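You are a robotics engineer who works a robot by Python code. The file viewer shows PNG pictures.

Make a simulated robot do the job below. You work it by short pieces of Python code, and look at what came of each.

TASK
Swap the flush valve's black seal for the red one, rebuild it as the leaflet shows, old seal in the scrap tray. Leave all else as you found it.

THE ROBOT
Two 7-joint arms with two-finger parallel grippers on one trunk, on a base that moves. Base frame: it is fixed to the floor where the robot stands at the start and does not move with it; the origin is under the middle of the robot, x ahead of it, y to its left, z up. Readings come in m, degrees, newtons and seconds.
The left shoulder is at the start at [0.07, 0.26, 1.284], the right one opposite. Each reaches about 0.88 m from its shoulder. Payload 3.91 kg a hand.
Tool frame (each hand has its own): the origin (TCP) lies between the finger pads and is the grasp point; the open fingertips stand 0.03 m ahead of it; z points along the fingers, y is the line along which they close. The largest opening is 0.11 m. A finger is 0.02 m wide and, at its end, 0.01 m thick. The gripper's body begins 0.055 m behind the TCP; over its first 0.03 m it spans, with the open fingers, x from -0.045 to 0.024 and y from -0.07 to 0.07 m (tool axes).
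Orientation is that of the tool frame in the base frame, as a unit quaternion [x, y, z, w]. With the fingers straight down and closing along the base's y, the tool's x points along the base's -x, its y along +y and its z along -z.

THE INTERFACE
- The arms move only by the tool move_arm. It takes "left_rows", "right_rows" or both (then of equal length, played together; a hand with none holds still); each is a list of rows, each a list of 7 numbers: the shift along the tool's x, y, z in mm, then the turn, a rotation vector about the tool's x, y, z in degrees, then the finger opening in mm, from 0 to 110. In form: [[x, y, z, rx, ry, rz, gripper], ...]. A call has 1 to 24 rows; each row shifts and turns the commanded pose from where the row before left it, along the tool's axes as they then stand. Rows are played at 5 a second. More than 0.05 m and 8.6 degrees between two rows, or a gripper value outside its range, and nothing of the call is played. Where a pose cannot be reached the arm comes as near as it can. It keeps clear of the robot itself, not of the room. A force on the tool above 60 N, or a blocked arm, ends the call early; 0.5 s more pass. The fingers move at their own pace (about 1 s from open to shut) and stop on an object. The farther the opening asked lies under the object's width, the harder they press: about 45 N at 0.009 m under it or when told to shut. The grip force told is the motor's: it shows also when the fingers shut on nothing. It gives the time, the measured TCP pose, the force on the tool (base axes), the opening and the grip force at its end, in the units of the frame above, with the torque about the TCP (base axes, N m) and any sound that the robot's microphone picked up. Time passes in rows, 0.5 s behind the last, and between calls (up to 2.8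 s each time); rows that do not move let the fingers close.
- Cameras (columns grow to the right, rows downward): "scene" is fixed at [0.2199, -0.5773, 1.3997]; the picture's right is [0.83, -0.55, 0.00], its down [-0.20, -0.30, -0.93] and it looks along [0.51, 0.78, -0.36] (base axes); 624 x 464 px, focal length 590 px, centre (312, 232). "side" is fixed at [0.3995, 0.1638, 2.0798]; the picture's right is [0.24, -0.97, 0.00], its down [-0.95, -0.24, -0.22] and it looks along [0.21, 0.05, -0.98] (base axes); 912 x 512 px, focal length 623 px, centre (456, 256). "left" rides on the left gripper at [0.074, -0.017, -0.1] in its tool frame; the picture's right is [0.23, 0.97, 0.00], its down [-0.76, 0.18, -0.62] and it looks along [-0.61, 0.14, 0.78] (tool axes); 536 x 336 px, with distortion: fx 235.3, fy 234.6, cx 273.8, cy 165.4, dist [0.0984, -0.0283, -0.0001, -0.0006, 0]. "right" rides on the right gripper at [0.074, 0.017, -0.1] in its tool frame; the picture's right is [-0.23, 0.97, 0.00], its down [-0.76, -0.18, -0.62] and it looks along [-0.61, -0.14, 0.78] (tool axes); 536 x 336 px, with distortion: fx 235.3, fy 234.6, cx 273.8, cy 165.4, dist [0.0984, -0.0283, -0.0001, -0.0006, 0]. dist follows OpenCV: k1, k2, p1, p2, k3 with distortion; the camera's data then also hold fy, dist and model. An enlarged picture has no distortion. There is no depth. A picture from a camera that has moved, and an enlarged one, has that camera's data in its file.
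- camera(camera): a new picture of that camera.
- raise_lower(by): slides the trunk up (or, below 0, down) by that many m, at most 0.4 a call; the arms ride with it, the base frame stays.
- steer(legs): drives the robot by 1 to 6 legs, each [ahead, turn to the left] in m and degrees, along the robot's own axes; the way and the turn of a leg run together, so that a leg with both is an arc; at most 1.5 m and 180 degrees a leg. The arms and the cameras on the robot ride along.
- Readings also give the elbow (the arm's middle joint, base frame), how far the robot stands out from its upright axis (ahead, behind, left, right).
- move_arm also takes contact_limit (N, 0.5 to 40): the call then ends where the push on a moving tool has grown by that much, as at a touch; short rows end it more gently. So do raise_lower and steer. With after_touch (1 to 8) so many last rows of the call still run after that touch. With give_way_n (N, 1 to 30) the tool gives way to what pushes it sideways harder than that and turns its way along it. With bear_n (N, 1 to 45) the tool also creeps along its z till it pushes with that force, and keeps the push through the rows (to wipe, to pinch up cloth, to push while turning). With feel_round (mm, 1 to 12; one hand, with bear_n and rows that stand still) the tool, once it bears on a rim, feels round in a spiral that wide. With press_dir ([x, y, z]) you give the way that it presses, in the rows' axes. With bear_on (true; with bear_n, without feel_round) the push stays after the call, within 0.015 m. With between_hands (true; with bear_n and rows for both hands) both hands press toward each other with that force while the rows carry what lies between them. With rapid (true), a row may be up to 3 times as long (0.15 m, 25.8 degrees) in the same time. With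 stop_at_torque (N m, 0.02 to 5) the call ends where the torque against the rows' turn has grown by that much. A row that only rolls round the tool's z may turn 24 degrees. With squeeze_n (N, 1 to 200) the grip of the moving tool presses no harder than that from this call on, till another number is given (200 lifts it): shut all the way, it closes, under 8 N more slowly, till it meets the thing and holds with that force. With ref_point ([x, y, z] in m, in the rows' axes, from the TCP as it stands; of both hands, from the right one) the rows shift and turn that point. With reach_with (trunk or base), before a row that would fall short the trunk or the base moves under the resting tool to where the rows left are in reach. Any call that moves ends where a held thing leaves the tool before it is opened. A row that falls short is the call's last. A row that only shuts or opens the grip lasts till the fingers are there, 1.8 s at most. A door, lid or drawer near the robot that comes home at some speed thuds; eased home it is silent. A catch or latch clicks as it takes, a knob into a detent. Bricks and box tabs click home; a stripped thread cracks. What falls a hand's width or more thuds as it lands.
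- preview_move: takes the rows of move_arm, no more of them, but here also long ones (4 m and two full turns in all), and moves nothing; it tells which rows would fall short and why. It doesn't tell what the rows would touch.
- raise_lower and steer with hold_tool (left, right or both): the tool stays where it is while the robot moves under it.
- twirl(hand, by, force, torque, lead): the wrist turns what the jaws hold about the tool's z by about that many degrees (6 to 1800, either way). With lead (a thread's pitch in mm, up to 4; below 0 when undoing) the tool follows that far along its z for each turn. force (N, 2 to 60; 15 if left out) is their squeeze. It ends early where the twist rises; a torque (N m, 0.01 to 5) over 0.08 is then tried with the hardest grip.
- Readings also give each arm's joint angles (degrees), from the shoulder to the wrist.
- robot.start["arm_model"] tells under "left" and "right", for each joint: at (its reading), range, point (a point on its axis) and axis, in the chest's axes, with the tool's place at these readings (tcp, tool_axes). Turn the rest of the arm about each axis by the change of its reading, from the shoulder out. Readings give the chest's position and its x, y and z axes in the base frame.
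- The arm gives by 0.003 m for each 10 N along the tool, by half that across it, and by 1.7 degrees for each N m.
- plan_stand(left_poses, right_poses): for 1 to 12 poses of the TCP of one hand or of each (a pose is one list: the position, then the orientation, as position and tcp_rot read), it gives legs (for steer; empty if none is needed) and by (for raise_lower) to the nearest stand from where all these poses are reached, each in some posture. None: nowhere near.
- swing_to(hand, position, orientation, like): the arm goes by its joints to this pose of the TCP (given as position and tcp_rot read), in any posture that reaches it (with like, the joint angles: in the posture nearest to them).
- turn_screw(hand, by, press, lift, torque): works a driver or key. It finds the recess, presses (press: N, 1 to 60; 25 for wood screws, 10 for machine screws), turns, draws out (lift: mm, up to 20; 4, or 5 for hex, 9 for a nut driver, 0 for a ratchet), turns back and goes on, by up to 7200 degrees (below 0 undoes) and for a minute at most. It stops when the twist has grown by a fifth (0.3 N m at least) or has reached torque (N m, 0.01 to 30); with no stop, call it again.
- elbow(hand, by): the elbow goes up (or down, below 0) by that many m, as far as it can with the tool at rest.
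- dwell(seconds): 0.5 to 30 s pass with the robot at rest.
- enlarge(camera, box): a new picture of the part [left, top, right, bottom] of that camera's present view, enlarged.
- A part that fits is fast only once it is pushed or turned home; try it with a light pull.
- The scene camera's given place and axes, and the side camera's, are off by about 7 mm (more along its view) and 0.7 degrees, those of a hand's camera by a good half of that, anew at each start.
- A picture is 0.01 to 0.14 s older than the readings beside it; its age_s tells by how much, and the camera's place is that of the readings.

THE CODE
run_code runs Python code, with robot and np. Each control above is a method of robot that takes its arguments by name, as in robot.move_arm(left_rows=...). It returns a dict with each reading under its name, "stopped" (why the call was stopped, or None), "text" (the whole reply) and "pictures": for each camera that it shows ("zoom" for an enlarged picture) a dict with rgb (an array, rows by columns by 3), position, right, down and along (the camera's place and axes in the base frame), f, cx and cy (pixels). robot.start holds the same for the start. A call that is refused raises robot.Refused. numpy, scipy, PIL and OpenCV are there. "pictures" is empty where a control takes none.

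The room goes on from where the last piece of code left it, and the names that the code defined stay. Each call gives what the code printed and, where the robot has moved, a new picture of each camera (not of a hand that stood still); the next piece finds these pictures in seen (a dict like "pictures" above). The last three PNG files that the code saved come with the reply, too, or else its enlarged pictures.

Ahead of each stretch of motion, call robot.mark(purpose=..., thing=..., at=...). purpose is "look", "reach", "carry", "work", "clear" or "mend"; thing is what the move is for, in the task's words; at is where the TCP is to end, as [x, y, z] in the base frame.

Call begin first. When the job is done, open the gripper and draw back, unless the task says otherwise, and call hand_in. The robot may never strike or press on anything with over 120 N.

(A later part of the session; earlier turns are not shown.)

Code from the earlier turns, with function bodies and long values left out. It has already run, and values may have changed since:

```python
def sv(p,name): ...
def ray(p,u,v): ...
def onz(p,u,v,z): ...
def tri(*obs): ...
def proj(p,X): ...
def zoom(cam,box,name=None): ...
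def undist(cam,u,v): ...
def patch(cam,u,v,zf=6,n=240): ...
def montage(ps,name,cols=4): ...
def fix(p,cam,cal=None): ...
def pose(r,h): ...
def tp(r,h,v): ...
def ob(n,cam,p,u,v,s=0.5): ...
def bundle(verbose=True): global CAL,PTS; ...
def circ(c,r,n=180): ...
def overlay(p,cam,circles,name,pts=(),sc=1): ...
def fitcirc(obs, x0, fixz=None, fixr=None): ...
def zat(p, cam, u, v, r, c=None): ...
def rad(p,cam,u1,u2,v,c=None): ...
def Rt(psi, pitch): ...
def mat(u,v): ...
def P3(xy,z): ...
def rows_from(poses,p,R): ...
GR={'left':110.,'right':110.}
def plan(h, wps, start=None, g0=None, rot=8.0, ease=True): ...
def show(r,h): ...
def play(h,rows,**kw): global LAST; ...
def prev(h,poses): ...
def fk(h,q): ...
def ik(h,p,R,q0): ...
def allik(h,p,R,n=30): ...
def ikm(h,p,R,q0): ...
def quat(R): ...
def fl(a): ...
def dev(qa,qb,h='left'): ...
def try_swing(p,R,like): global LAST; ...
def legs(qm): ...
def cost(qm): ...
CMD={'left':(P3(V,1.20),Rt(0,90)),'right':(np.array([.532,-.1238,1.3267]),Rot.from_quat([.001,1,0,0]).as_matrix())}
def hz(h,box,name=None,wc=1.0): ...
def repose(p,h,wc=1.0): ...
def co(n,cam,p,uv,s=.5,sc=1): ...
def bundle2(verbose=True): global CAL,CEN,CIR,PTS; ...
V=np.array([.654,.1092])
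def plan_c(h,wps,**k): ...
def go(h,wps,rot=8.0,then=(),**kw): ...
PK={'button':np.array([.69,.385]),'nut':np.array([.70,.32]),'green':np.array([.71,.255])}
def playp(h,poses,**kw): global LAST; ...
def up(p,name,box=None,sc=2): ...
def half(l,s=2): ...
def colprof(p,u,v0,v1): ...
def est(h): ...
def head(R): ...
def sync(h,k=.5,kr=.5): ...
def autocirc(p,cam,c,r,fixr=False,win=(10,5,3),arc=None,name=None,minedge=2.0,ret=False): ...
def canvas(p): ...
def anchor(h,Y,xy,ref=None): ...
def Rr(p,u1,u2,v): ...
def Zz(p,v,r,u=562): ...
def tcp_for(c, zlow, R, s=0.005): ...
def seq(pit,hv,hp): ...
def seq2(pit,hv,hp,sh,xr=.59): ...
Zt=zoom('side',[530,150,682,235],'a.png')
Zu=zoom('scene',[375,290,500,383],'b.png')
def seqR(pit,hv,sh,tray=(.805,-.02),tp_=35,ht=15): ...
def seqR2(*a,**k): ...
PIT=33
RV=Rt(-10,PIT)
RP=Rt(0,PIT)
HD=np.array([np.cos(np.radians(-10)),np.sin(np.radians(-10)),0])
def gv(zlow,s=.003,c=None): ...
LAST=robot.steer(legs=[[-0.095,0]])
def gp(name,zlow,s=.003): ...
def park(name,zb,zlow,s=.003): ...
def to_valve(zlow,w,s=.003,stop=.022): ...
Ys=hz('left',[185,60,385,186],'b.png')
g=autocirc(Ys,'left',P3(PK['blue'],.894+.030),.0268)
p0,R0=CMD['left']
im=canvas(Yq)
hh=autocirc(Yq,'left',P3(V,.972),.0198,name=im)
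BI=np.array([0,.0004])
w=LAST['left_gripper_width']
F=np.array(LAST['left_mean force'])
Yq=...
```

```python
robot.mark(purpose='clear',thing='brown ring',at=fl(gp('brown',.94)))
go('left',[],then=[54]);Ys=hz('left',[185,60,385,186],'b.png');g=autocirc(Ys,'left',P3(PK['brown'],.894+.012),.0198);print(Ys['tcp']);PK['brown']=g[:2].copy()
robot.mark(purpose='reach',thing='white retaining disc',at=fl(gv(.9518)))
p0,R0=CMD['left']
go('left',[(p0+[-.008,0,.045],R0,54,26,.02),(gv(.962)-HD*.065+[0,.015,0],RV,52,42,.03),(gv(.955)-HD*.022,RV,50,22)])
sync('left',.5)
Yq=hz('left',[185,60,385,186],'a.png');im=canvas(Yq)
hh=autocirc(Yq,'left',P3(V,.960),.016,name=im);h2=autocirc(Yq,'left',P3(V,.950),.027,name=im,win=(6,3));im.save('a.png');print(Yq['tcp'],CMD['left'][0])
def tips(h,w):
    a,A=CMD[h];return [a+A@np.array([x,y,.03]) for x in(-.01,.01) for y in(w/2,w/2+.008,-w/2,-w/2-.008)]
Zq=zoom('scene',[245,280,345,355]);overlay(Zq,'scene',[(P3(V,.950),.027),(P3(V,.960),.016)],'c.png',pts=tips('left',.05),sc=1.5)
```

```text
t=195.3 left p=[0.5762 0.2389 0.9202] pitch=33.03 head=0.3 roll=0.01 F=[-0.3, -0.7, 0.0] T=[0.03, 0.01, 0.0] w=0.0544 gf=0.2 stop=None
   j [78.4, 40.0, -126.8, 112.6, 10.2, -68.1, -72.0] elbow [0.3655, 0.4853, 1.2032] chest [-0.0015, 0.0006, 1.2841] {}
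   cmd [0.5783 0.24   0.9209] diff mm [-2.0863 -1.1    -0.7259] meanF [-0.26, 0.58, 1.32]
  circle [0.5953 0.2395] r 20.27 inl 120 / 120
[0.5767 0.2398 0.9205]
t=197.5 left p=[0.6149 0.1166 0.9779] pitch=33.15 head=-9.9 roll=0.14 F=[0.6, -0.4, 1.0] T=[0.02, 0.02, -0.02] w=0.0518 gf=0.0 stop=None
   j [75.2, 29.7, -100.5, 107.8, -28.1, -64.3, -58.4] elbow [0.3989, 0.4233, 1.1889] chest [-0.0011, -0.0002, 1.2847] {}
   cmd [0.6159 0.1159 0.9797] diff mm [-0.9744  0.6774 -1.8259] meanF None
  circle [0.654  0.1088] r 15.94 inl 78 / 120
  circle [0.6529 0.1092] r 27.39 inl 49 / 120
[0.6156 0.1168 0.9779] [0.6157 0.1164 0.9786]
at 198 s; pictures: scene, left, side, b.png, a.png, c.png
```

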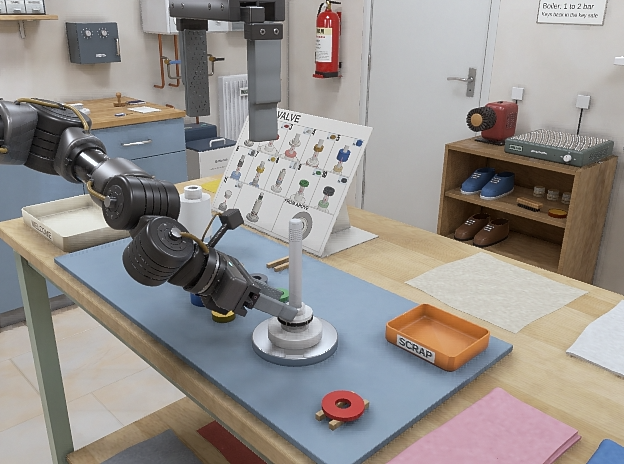

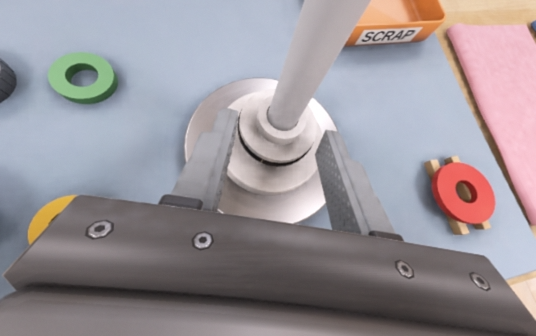

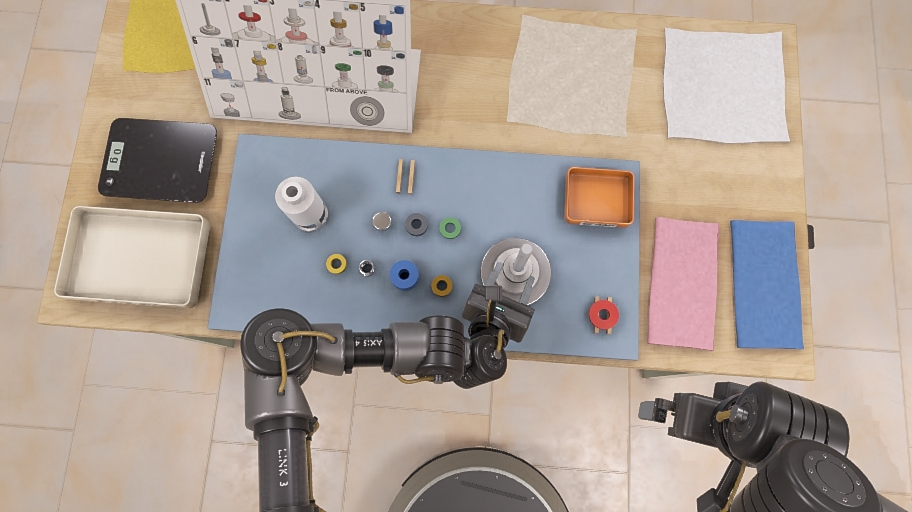

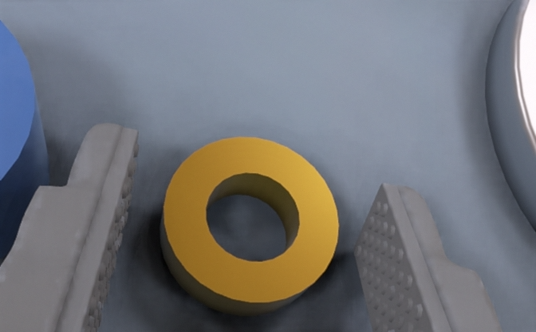

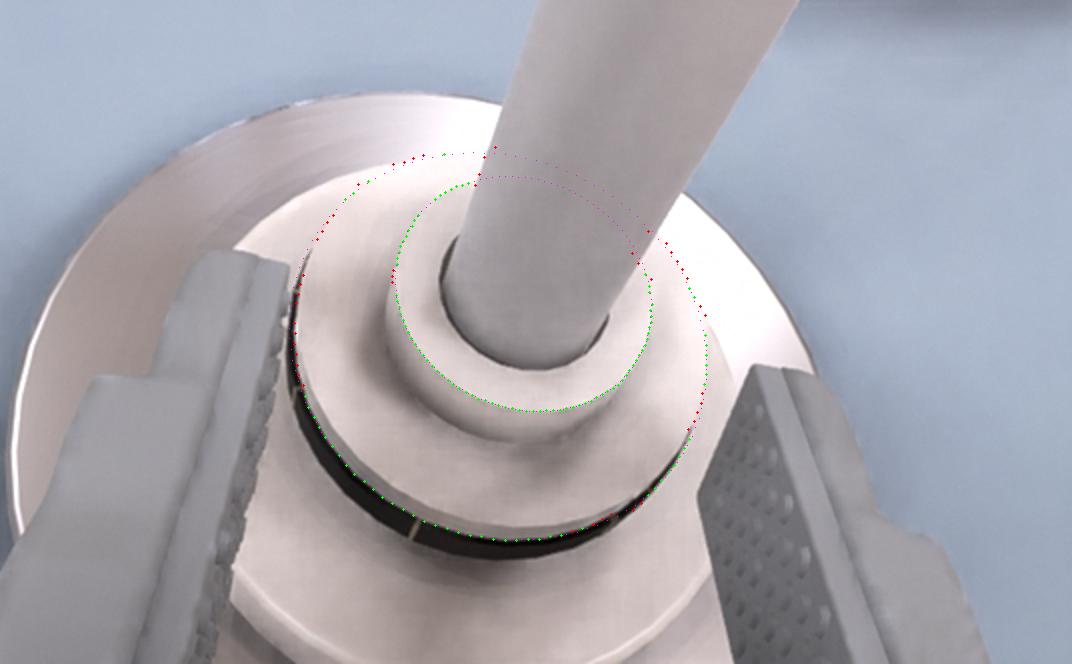

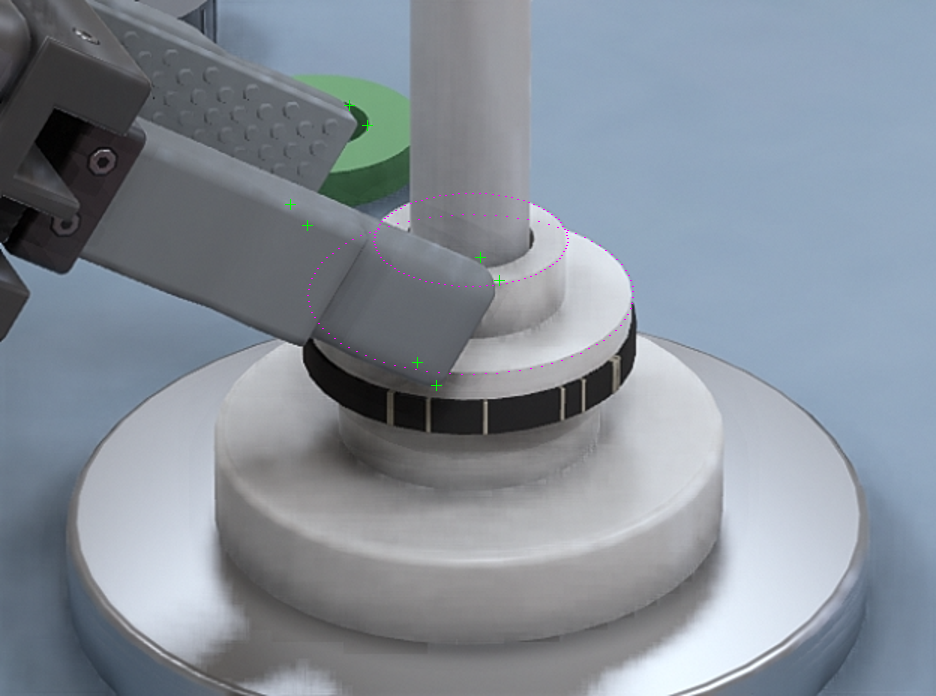

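```python
anchor('left',Yq,hh)
go('left',[(gv(.9518),RV,46,15)],then=[0,0],squeeze_n=20)
YR0=hz('left',[185,60,385,186],'a.png')
w=LAST['left_gripper_width'];F=np.array(LAST['left_mean force'])
if .029<w<.034 and np.linalg.norm(F)<6:
    robot.mark(purpose='carry',thing='white retaining disc',at=fl(gv(1.12)))
    go('left',[(gv(.965),RV,0,5),(gv(1.108),RV,0,13),(gv(1.12),RV,0,13)])
    YR1=hz('left',[185,60,385,186],'b.png');Zq=zoom('scene',[215,170,385,360],'c.png')
```

```text
t=199.8 left p=[0.6377 0.1106 0.9764] pitch=33.07 head=-10.0 roll=-0.08 F=[-1.1, -1.3, 0.8] T=[0.0, 0.02, -0.01] w=0.0308 gf=17.0 stop=None
   j [75.8, 27.9, -101.0, 102.9, -26.1, -61.4, -60.4] elbow [0.4033, 0.4112, 1.1913] chest [-0.0011, -0.0005, 1.2847] {}
   cmd [0.6375 0.1121 0.9765] diff mm [ 0.1598 -1.5023 -0.1259] meanF [0.0, 0.04, 0.34]
t=203.3 left p=[0.6349 0.1103 1.1443] pitch=33.17 head=-9.9 roll=-0.11 F=[-0.3, -0.4, -0.7] T=[0.02, 0.01, 0.02] w=0.0304 gf=17.5 stop=None
   j [96.3, 24.6, -91.4, 110.8, -71.5, -49.1, -21.1] elbow [0.4231, 0.3889, 1.3221] chest [-0.001, -0.0005, 1.2842] {}
   cmd [0.6375 0.1121 1.1447] diff mm [-2.6402 -1.8023 -0.4259] meanF None
at 203 s; pictures: scene, left, side, a.png, b.png, c.png
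```

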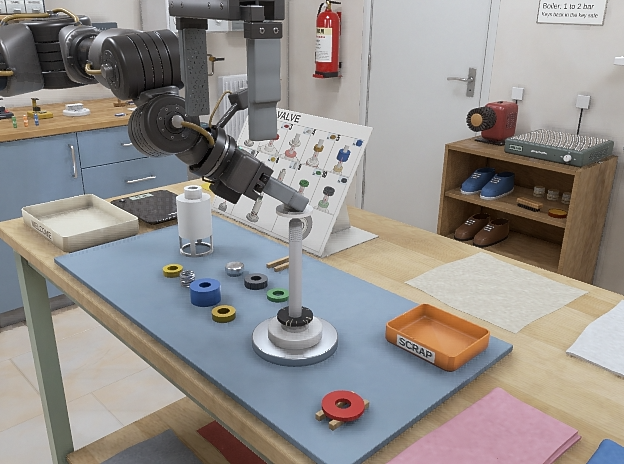

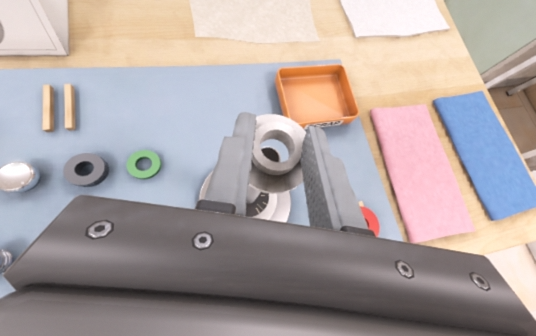

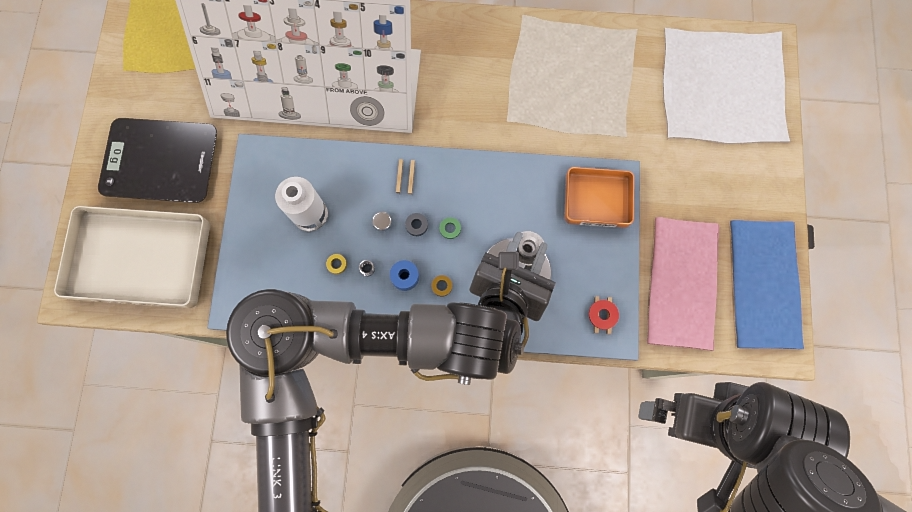

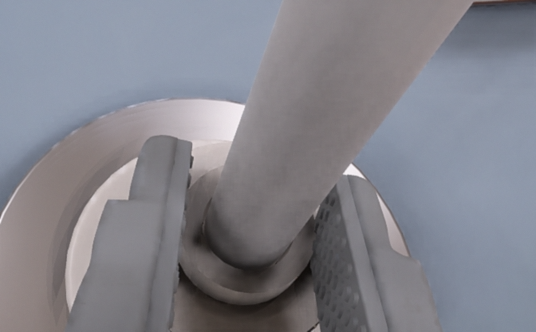

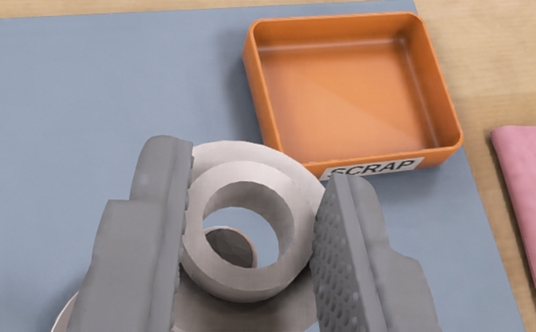

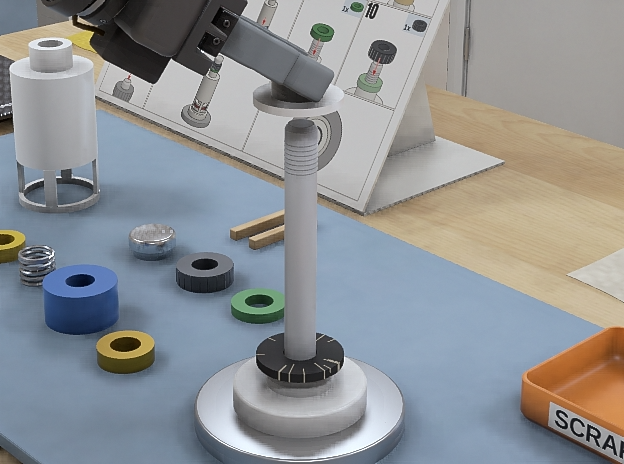

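```python
print(tri((fix(Zt,'side'),302,435),(fix(Zu,'scene'),113,222)),tri((fix(Zt,'side'),524,450),(fix(Zu,'scene'),299,314)))
c4=[tri((fix(Zt,'side'),*a),(fix(Zu,'scene'),*b)) for a,b in[((235,112),(245,68)),((617,137),(573,205)),((613,436),(378,334)),((226,413),(56,170))]]
for c in c4: print(c)
TR=np.mean([c[0] for c in c4],0);print('tray',TR)
CMD['right']=est('right');print(CMD['right'])
RW=Rt(25,PIT);HW=np.array([np.cos(np.radians(25)),np.sin(np.radians(25)),0])
def gw(zlow,s=.006,c=None): return tcp_for(V if c is None else c,zlow,RW,s)
wpR=[(np.array([.50,-.12,1.22]),Rt(-90,78),100,40,.06),(np.array([.535,-.02,1.07]),Rt(-5,50),85,40,.05),(gw(.945)-HW*.07,RW,76,35,.03),(gw(.935)-HW*.03,RW,74,20)]
psR=plan_c('right',wpR,rot=8.4);print(len(psR))
print(robot.preview_move(right_rows=rows_from(psR[1::2]+psR[-1:],*CMD['right']))['text'])
```

```text
(array([0.7774, 0.0103, 0.9188]), [0.8, 0.8]) (array([ 0.7887, -0.0594,  0.9199]), [0.0, 0.0])
(array([0.8771, 0.0549, 0.9236]), [0.3, 0.3])
(array([ 0.898 , -0.0676,  0.9254]), [0.4, 0.4])
(array([ 0.7972, -0.0843,  0.9244]), [1.7, 1.7])
(array([0.7766, 0.0364, 0.9247]), [0.5, 0.5])
tray [ 0.8372 -0.0151  0.9245]
(array([ 0.4395, -0.1233,  1.3283]), array([[-1.   , -0.002,  0.   ],
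       [-0.002,  1.   ,  0.   ],
       [-0.   ,  0.   , -1.   ]]))
28
every row is in reach
at 203 s; pictures: scene, side
```

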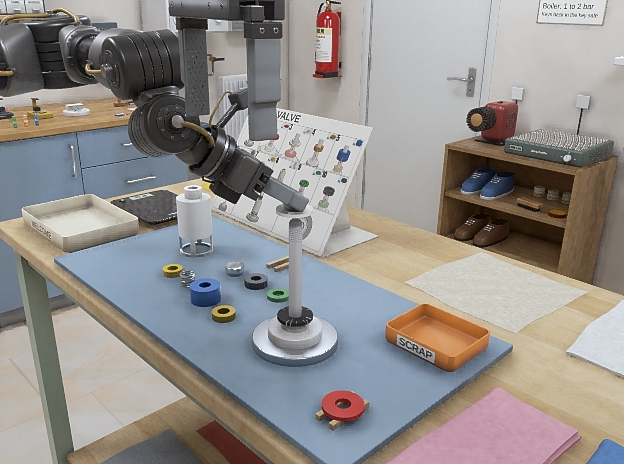

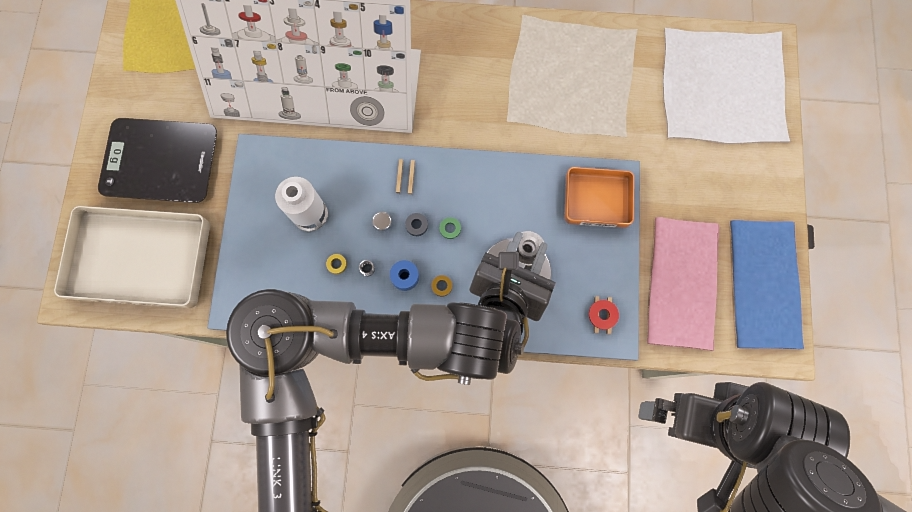

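```python
def play2(psL,psR,**kw):
    global LAST
    n=max(len(psL),len(psR));psL=psL+[psL[-1]]*(n-len(psL));psR=psR+[psR[-1]]*(n-len(psR))
    rl,rr=rows_from(psL,*CMD['left']),rows_from(psR,*CMD['right'])
    for i in range(0,n,24):
        LAST=robot.move_arm(left_rows=rl[i:i+24],right_rows=rr[i:i+24],**kw);j=min(i+24,n)-1
        CMD['left']=psL[j][:2];CMD['right']=psR[j][:2];GR['left']=rl[j][6];GR['right']=rr[j][6]
        if LAST['stopped'] or 'short' in LAST['text']: print('STOP',LAST['text']);break
    for h in('left','right'): show(LAST,h);print('   diff',(pose(LAST,h)[0]-CMD[h][0])*1000)
WAIT=np.array([.625,.30,1.15])
psL=plan_c('left',[(WAIT,RV,0,30)])
robot.mark(purpose='reach',thing='black seal',at=fl(gw(.932)))
play2(psL,psR)
sync('right',.8,.7)
Yq=hz('right',[165,60,365,186],'a.png',wc=.5);im=canvas(Yq)
hh=autocirc(Yq,'right',P3(V,.9456),.0279,name=im,win=(16,6,3));im.save('a.png');print(Yq['tcp'],CMD['right'][0])
Zq=zoom('scene',[235,270,355,360]);overlay(Zq,'scene',[(P3(V,.9456),.0279)],'c.png',pts=tips('right',.074),sc=1.5)
```

```text
t=210.6 left p=[0.6249 0.2993 1.15  ] pitch=32.91 head=-9.9 roll=-0.03 F=[0.5, -0.1, -0.1] T=[0.01, 0.01, 0.0] w=0.0304 gf=17.3 stop=None
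   j [92.6, 56.5, -87.9, 117.9, -51.2, -38.6, -52.8] elbow [0.3033, 0.5563, 1.2937] chest [-0.003, 0.001, 1.286] {}
   diff [-0.1 -0.7  0. ]
t=210.6 right p=[0.6138 0.0915 0.9581] pitch=32.90 head=24.8 roll=0.09 F=[0.2, 0.7, -0.2] T=[0.0, -0.02, 0.0] w=0.0778 gf=0.1 stop=None
   j [89.6, -4.8, -126.0, 86.9, -24.5, -49.6, -36.1] elbow [0.4445, -0.2031, 1.2642] chest [-0.003, 0.001, 1.286] {}
   diff [-0.5819  0.7742 -1.6259]
  circle [0.6551 0.1066] r 28.06 inl 31 / 120
[0.6146 0.0907 0.9587] [0.6146 0.0907 0.9588]
at 211 s; pictures: scene, right, left, side, a.png, c.png
```

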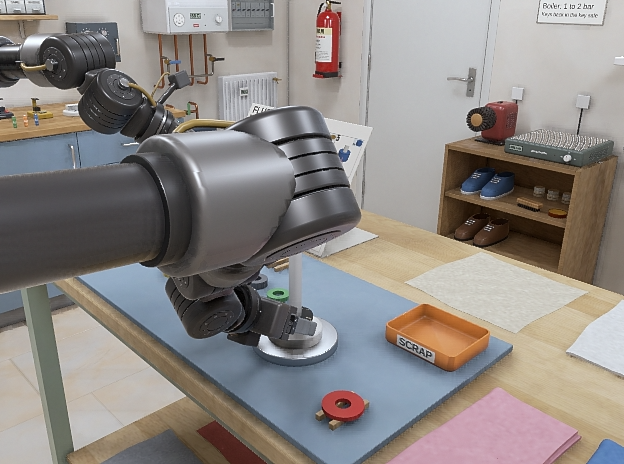

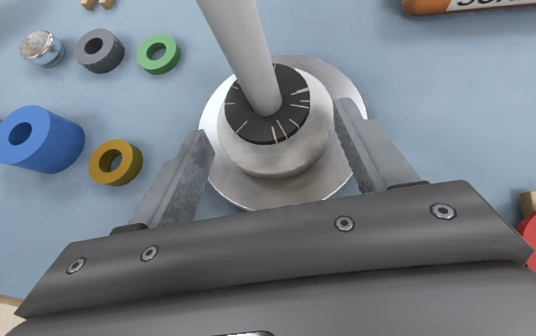

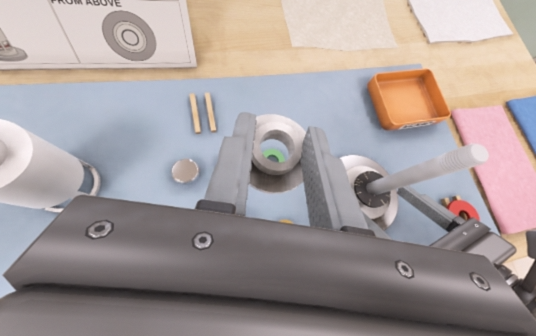

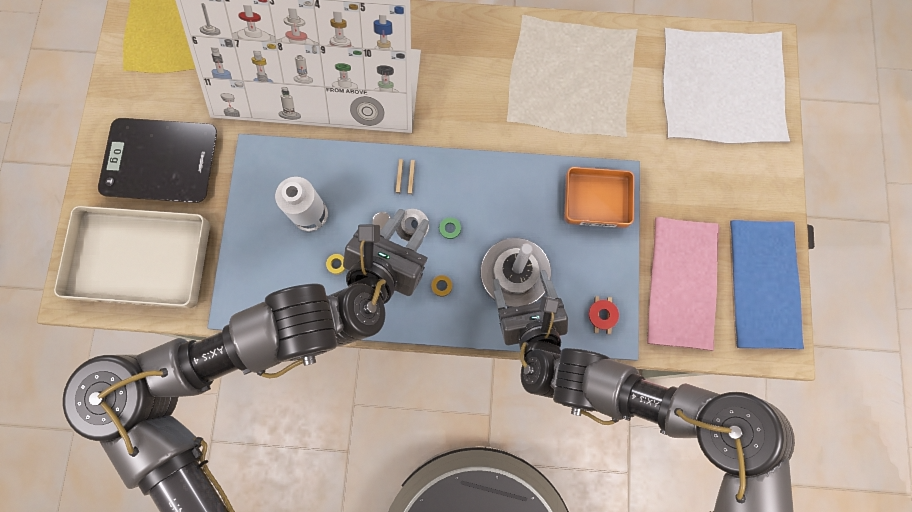

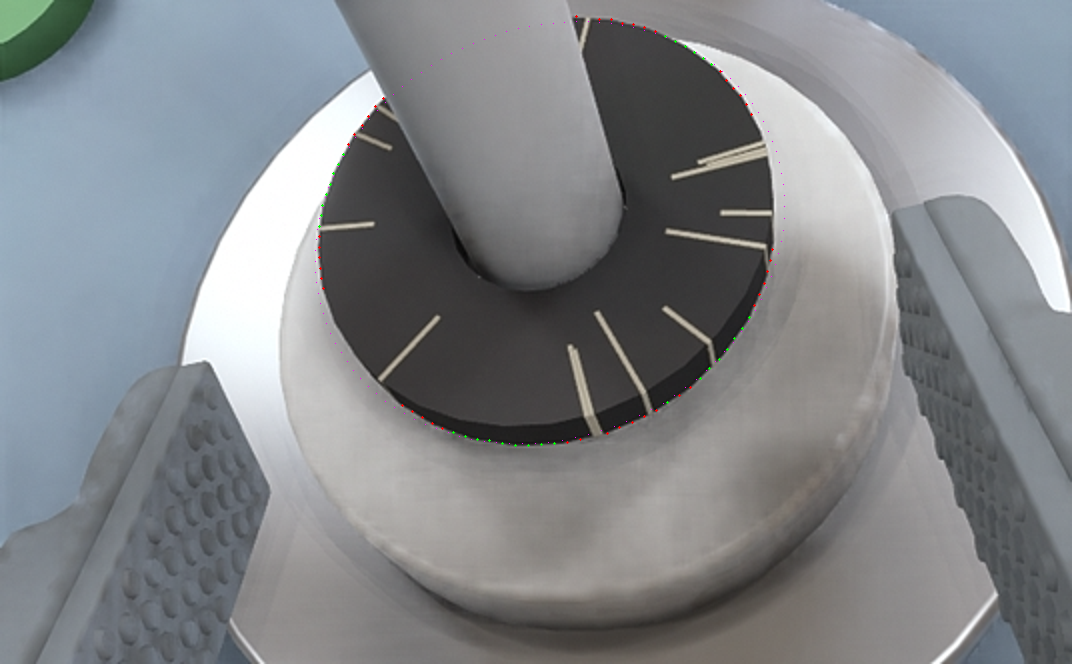

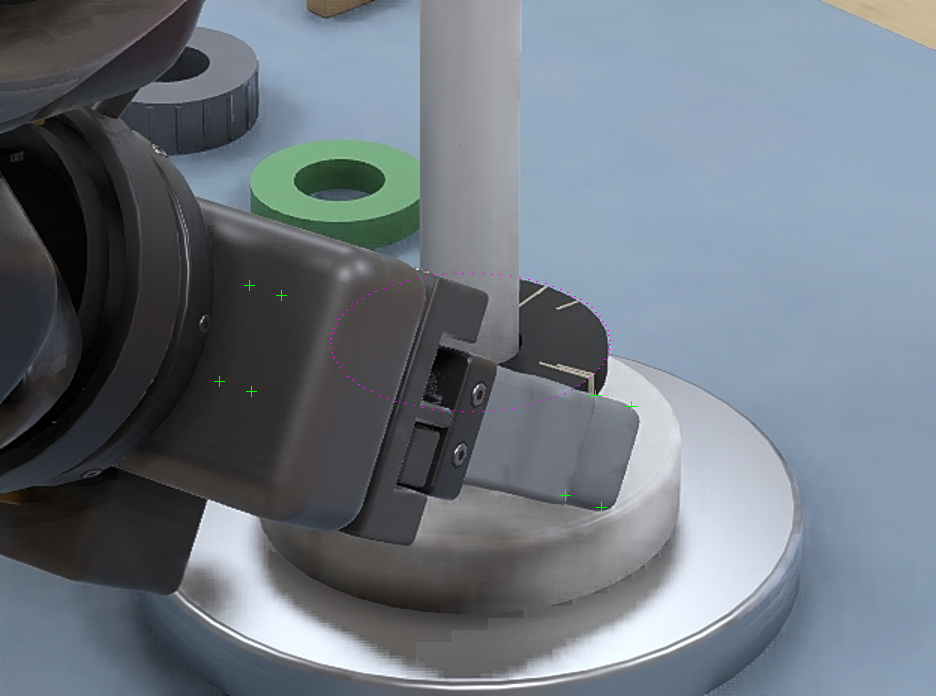

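```python
x,r=fitcirc([(Yq,'right',half([(320,225),(773,195),(520,425),(385,378),(710,340),(590,18),(700,50),(358,133),(591,416)]))],[.654,.109,.9456,.028],fixz=.9456);print(x,r)
anchor('right',Yq,x)
go('right',[(gw(.932),RW,70,15)],then=[0,0],squeeze_n=15)
YO0=hz('right',[165,60,365,186],'a.png');Zq=zoom('scene',[235,270,355,360],'b.png')
```

```text
[0.6565 0.1073 0.9456 0.0273] [ 0.2 -0.2  0.1 -0.2 -0.2 -0.1  0.3 -0.1  0.3]
t=213.3 right p=[0.6438 0.1031 0.9558] pitch=33.21 head=25.2 roll=0.08 F=[-1.5, 0.0, -0.1] T=[0.01, 0.03, 0.02] w=0.0537 gf=12.5 stop=None
   j [88.5, -6.0, -125.5, 79.2, -21.8, -43.6, -40.5] elbow [0.4415, -0.1964, 1.2567] chest [-0.0019, -0.0004, 1.2834] {}
   cmd [0.6416 0.1034 0.9567] diff mm [ 2.2289 -0.3043 -0.9259] meanF [-1.74, 0.78, 0.07]
at 213 s; pictures: scene, right, side, a.png, b.png
```

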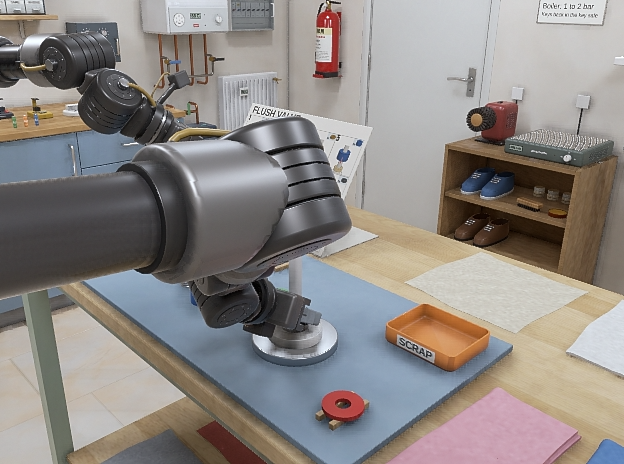

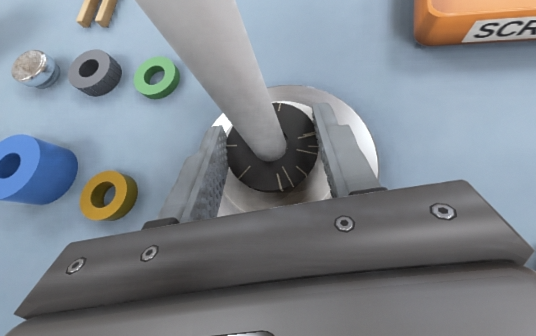

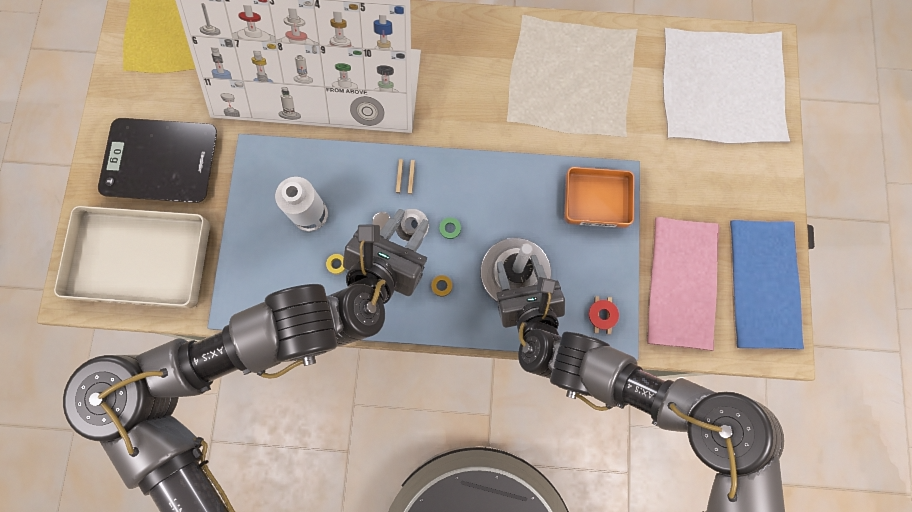

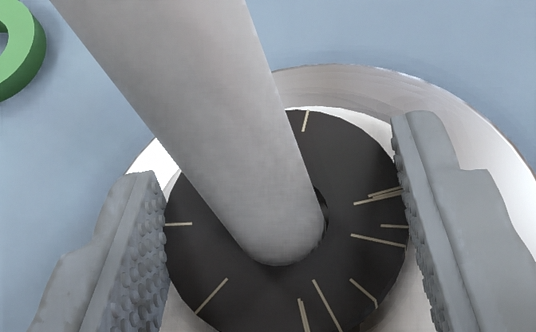

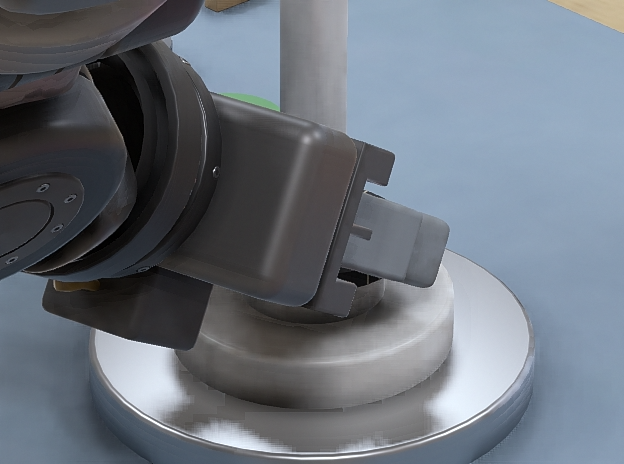

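```python
Vr=V+[-.0007,.0006]
def trayseq(c,pit,hd):
    Rq=Rt(hd,pit)
    return [(gw(.945,c=Vr),RW,0,5),(gw(1.098,c=Vr),RW,0,13),(gw(1.118,c=Vr),RW,0,20,.012),(tcp_for([.745,.01],1.10,Rt((25+hd)/2,PIT),.006),Rt((25+hd)/2,PIT),0,40,.06),(tcp_for(c,.97,Rq,.006),Rq,0,40,.04),(tcp_for(c,.915,Rq,.006),Rq,0,22),(tcp_for(c,.901,Rq,.006),Rq,0,7)]
for c in([.835,-.015],[.825,-.02],[.82,-.022]):
    for pit,hd in[(38,12),(33,15)]:
        print(c,pit,hd,robot.preview_move(right_rows=rows_from([w[:3] for w in trayseq(c,pit,hd)],*CMD['right']))['text'])
```

```text
[0.835, -0.015] 38 12 every row is in reach
[0.835, -0.015] 33 15 every row is in reach
[0.825, -0.02] 38 12 every row is in reach
[0.825, -0.02] 33 15 every row is in reach
[0.82, -0.022] 38 12 every row is in reach
[0.82, -0.022] 33 15 every row is in reach
at 213 s; pictures: scene, side
```

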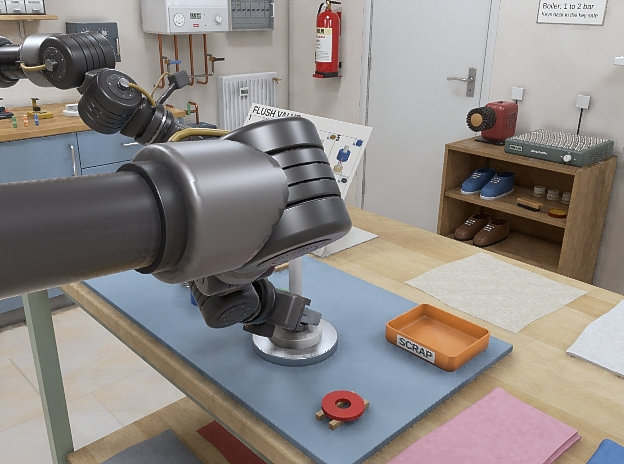

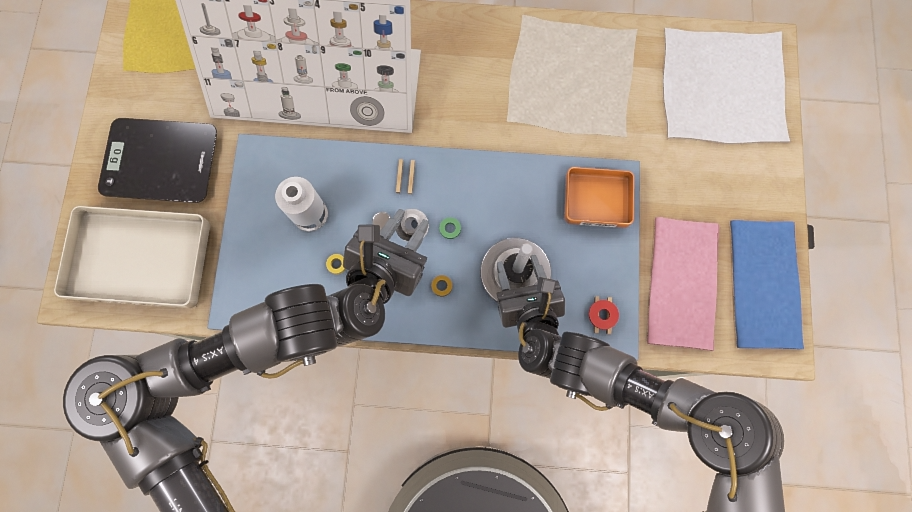

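```python
TC=[.83,-.017];sq=trayseq(TC,38,12)
robot.mark(purpose='carry',thing='black seal',at=fl(sq[-1][0]))
go('right',sq[:1],contact_limit=15)
if not LAST['stopped']:
    go('right',sq[1:])
    Yq=hz('right',[145,50,385,201],'a.png');Zq=zoom('scene',[355,270,505,382],'b.png')
```

```text
t=214.3 right p=[0.644  0.1017 0.9685] pitch=33.21 head=25.2 roll=0.08 F=[-1.2, 1.7, -1.8] T=[-0.02, 0.01, 0.02] w=0.0536 gf=11.8 stop=None
   j [89.8, -5.4, -124.0, 80.6, -23.9, -43.7, -39.8] elbow [0.4435, -0.1968, 1.2635] chest [-0.0017, -0.0004, 1.2834] {}
   cmd [0.6409 0.104  0.9697] diff mm [ 3.1289 -2.3043 -1.2259] meanF None
t=220.2 right p=[ 0.821  -0.0209  0.9267] pitch=38.09 head=12.1 roll=-0.13 F=[0.3, -0.2, 0.0] T=[0.02, 0.02, -0.04] w=0.0536 gf=12.2 stop=None
   j [76.1, -10.6, -121.8, 21.9, -20.9, -8.1, -55.6] elbow [0.4217, -0.1632, 1.177] chest [-0.0013, 0.0015, 1.2827] {}
   cmd [ 0.8188 -0.0194  0.9273] diff mm [ 2.2328 -1.5124 -0.65  ] meanF None
at 220 s; pictures: scene, right, side, a.png, b.png
```

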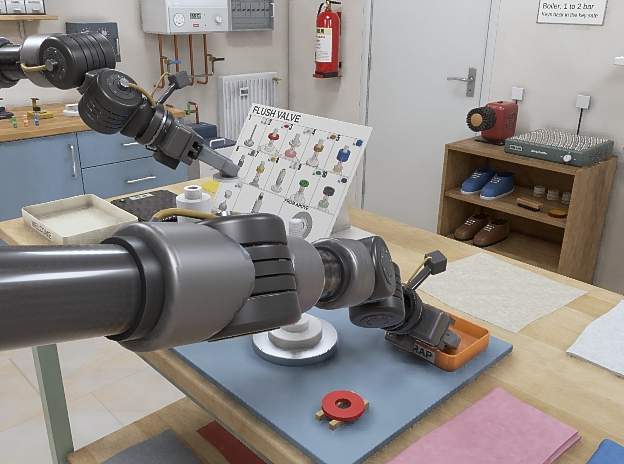

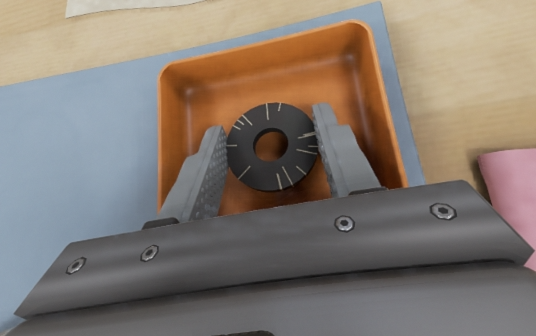

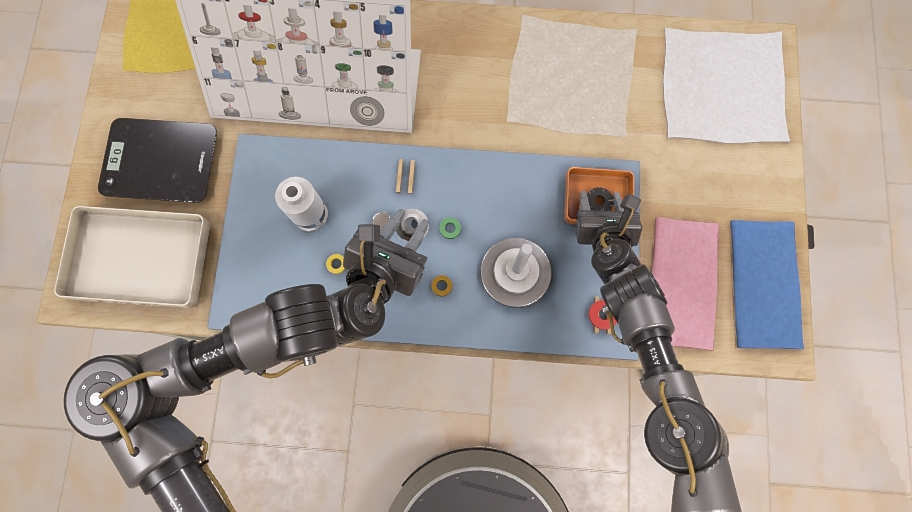

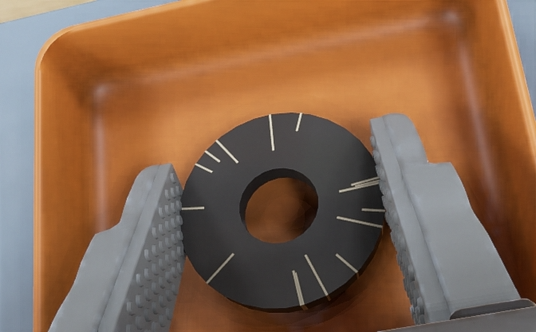

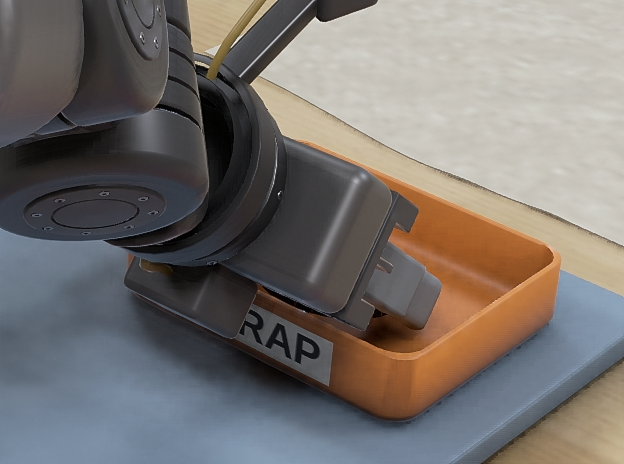

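```python
YO1=Yq
def inhand(Y,h,uv,r,z0):
    x,res=fitcirc([(Y,h,uv)],[*(Y['tcp'][:2]),z0,r],fixr=r);print('  c',x,res,'tool',Y['R'].T@(x[:3]-Y['tcp'])*1000);return x
x=inhand(YO0,'right',[(164,228),(409,205),(307,110),(196,315),(375,305),(400,188),(350,121)],.0279,.9456)
robot.mark(purpose='clear',thing='black seal',at=fl(tcp_for(TC,.96,Rt(12,38),.006)))
go('right',[],then=[70]);Yq=hz('right',[145,50,385,201],'b.png')
sync('right',.9,.6)
SC=PTS['seal'][:2].copy();RR=Rt(12,PIT);HR=np.array([np.cos(np.radians(12)),np.sin(np.radians(12)),0])
def gr(zlow,s=.006): return tcp_for(SC,zlow,RR,s)
robot.mark(purpose='reach',thing='red seal',at=fl(gr(.8968)))
p0,R0=CMD['right']
wp=[(p0+[-.004,0,.065],R0,72,26,.025),(gr(.96)-HR*.02,RR,76,42,.04),(gr(.917)-HR*.008,RR,76,20)]
print(robot.preview_move(right_rows=rows_from([w[:3] for w in wp],*CMD['right']))['text'])
go('right',wp)
sync('right',.6)
Yq=hz('right',[165,60,365,186],'a.png',wc=.5);im=canvas(Yq)
hh=autocirc(Yq,'right',P3(SC,.9102),.0278,name=im,win=(14,6,3));h2=autocirc(Yq,'right',P3(hh,.9102),.0106,name=im,win=(5,3));im.save('a.png');print(Yq['tcp'],CMD['right'][0])
Zq=zoom('scene',[280,350,400,440]);overlay(Zq,'scene',[(P3(SC,.9102),.0278)],'c.png',pts=tips('right',.076),sc=1.5)
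```

```text
c [0.6576 0.108  0.9418 0.0279] [-0.3  0.1  0.2  0.   0.5 -1.   0.4] tool [-3.5877  1.1429 21.1291]
t=220.9 right p=[ 0.8212 -0.0207  0.9264] pitch=38.10 head=12.2 roll=-0.08 F=[0.1, -0.1, -0.5] T=[0.01, 0.0, -0.01] w=0.0695 gf=0.1 stop=None
   j [75.9, -11.0, -121.9, 21.1, -20.9, -7.7, -55.8] elbow [0.4204, -0.1622, 1.1768] chest [-0.0013, 0.0013, 1.2827] {}
   cmd [ 0.8188 -0.0194  0.9273] diff mm [ 2.4328 -1.3124 -0.95  ] meanF [-0.04, 0.2, -0.26]
every row is in reach
t=223.8 right p=[ 0.5916 -0.0746  0.9424] pitch=32.94 head=12.1 roll=-0.10 F=[0.9, 0.3, -0.1] T=[0.02, -0.02, -0.02] w=0.0758 gf=0.0 stop=None
   j [89.2, 14.4, -127.8, 106.7, -26.6, -64.9, -31.7] elbow [0.4407, -0.3317, 1.2535] chest [-0.0015, 0.0012, 1.2822] {}
   cmd [ 0.5929 -0.0744  0.9417] diff mm [-1.2618 -0.1575  0.6741] meanF None
  circle [ 0.6162 -0.0728] r 27.12 inl 120 / 120
  circle [ 0.6162 -0.0727] r 10.39 inl 118 / 120
[ 0.5916 -0.0755  0.9429] [ 0.592  -0.0751  0.9425]
at 224 s; pictures: scene, right, side, b.png, a.png, c.png
```

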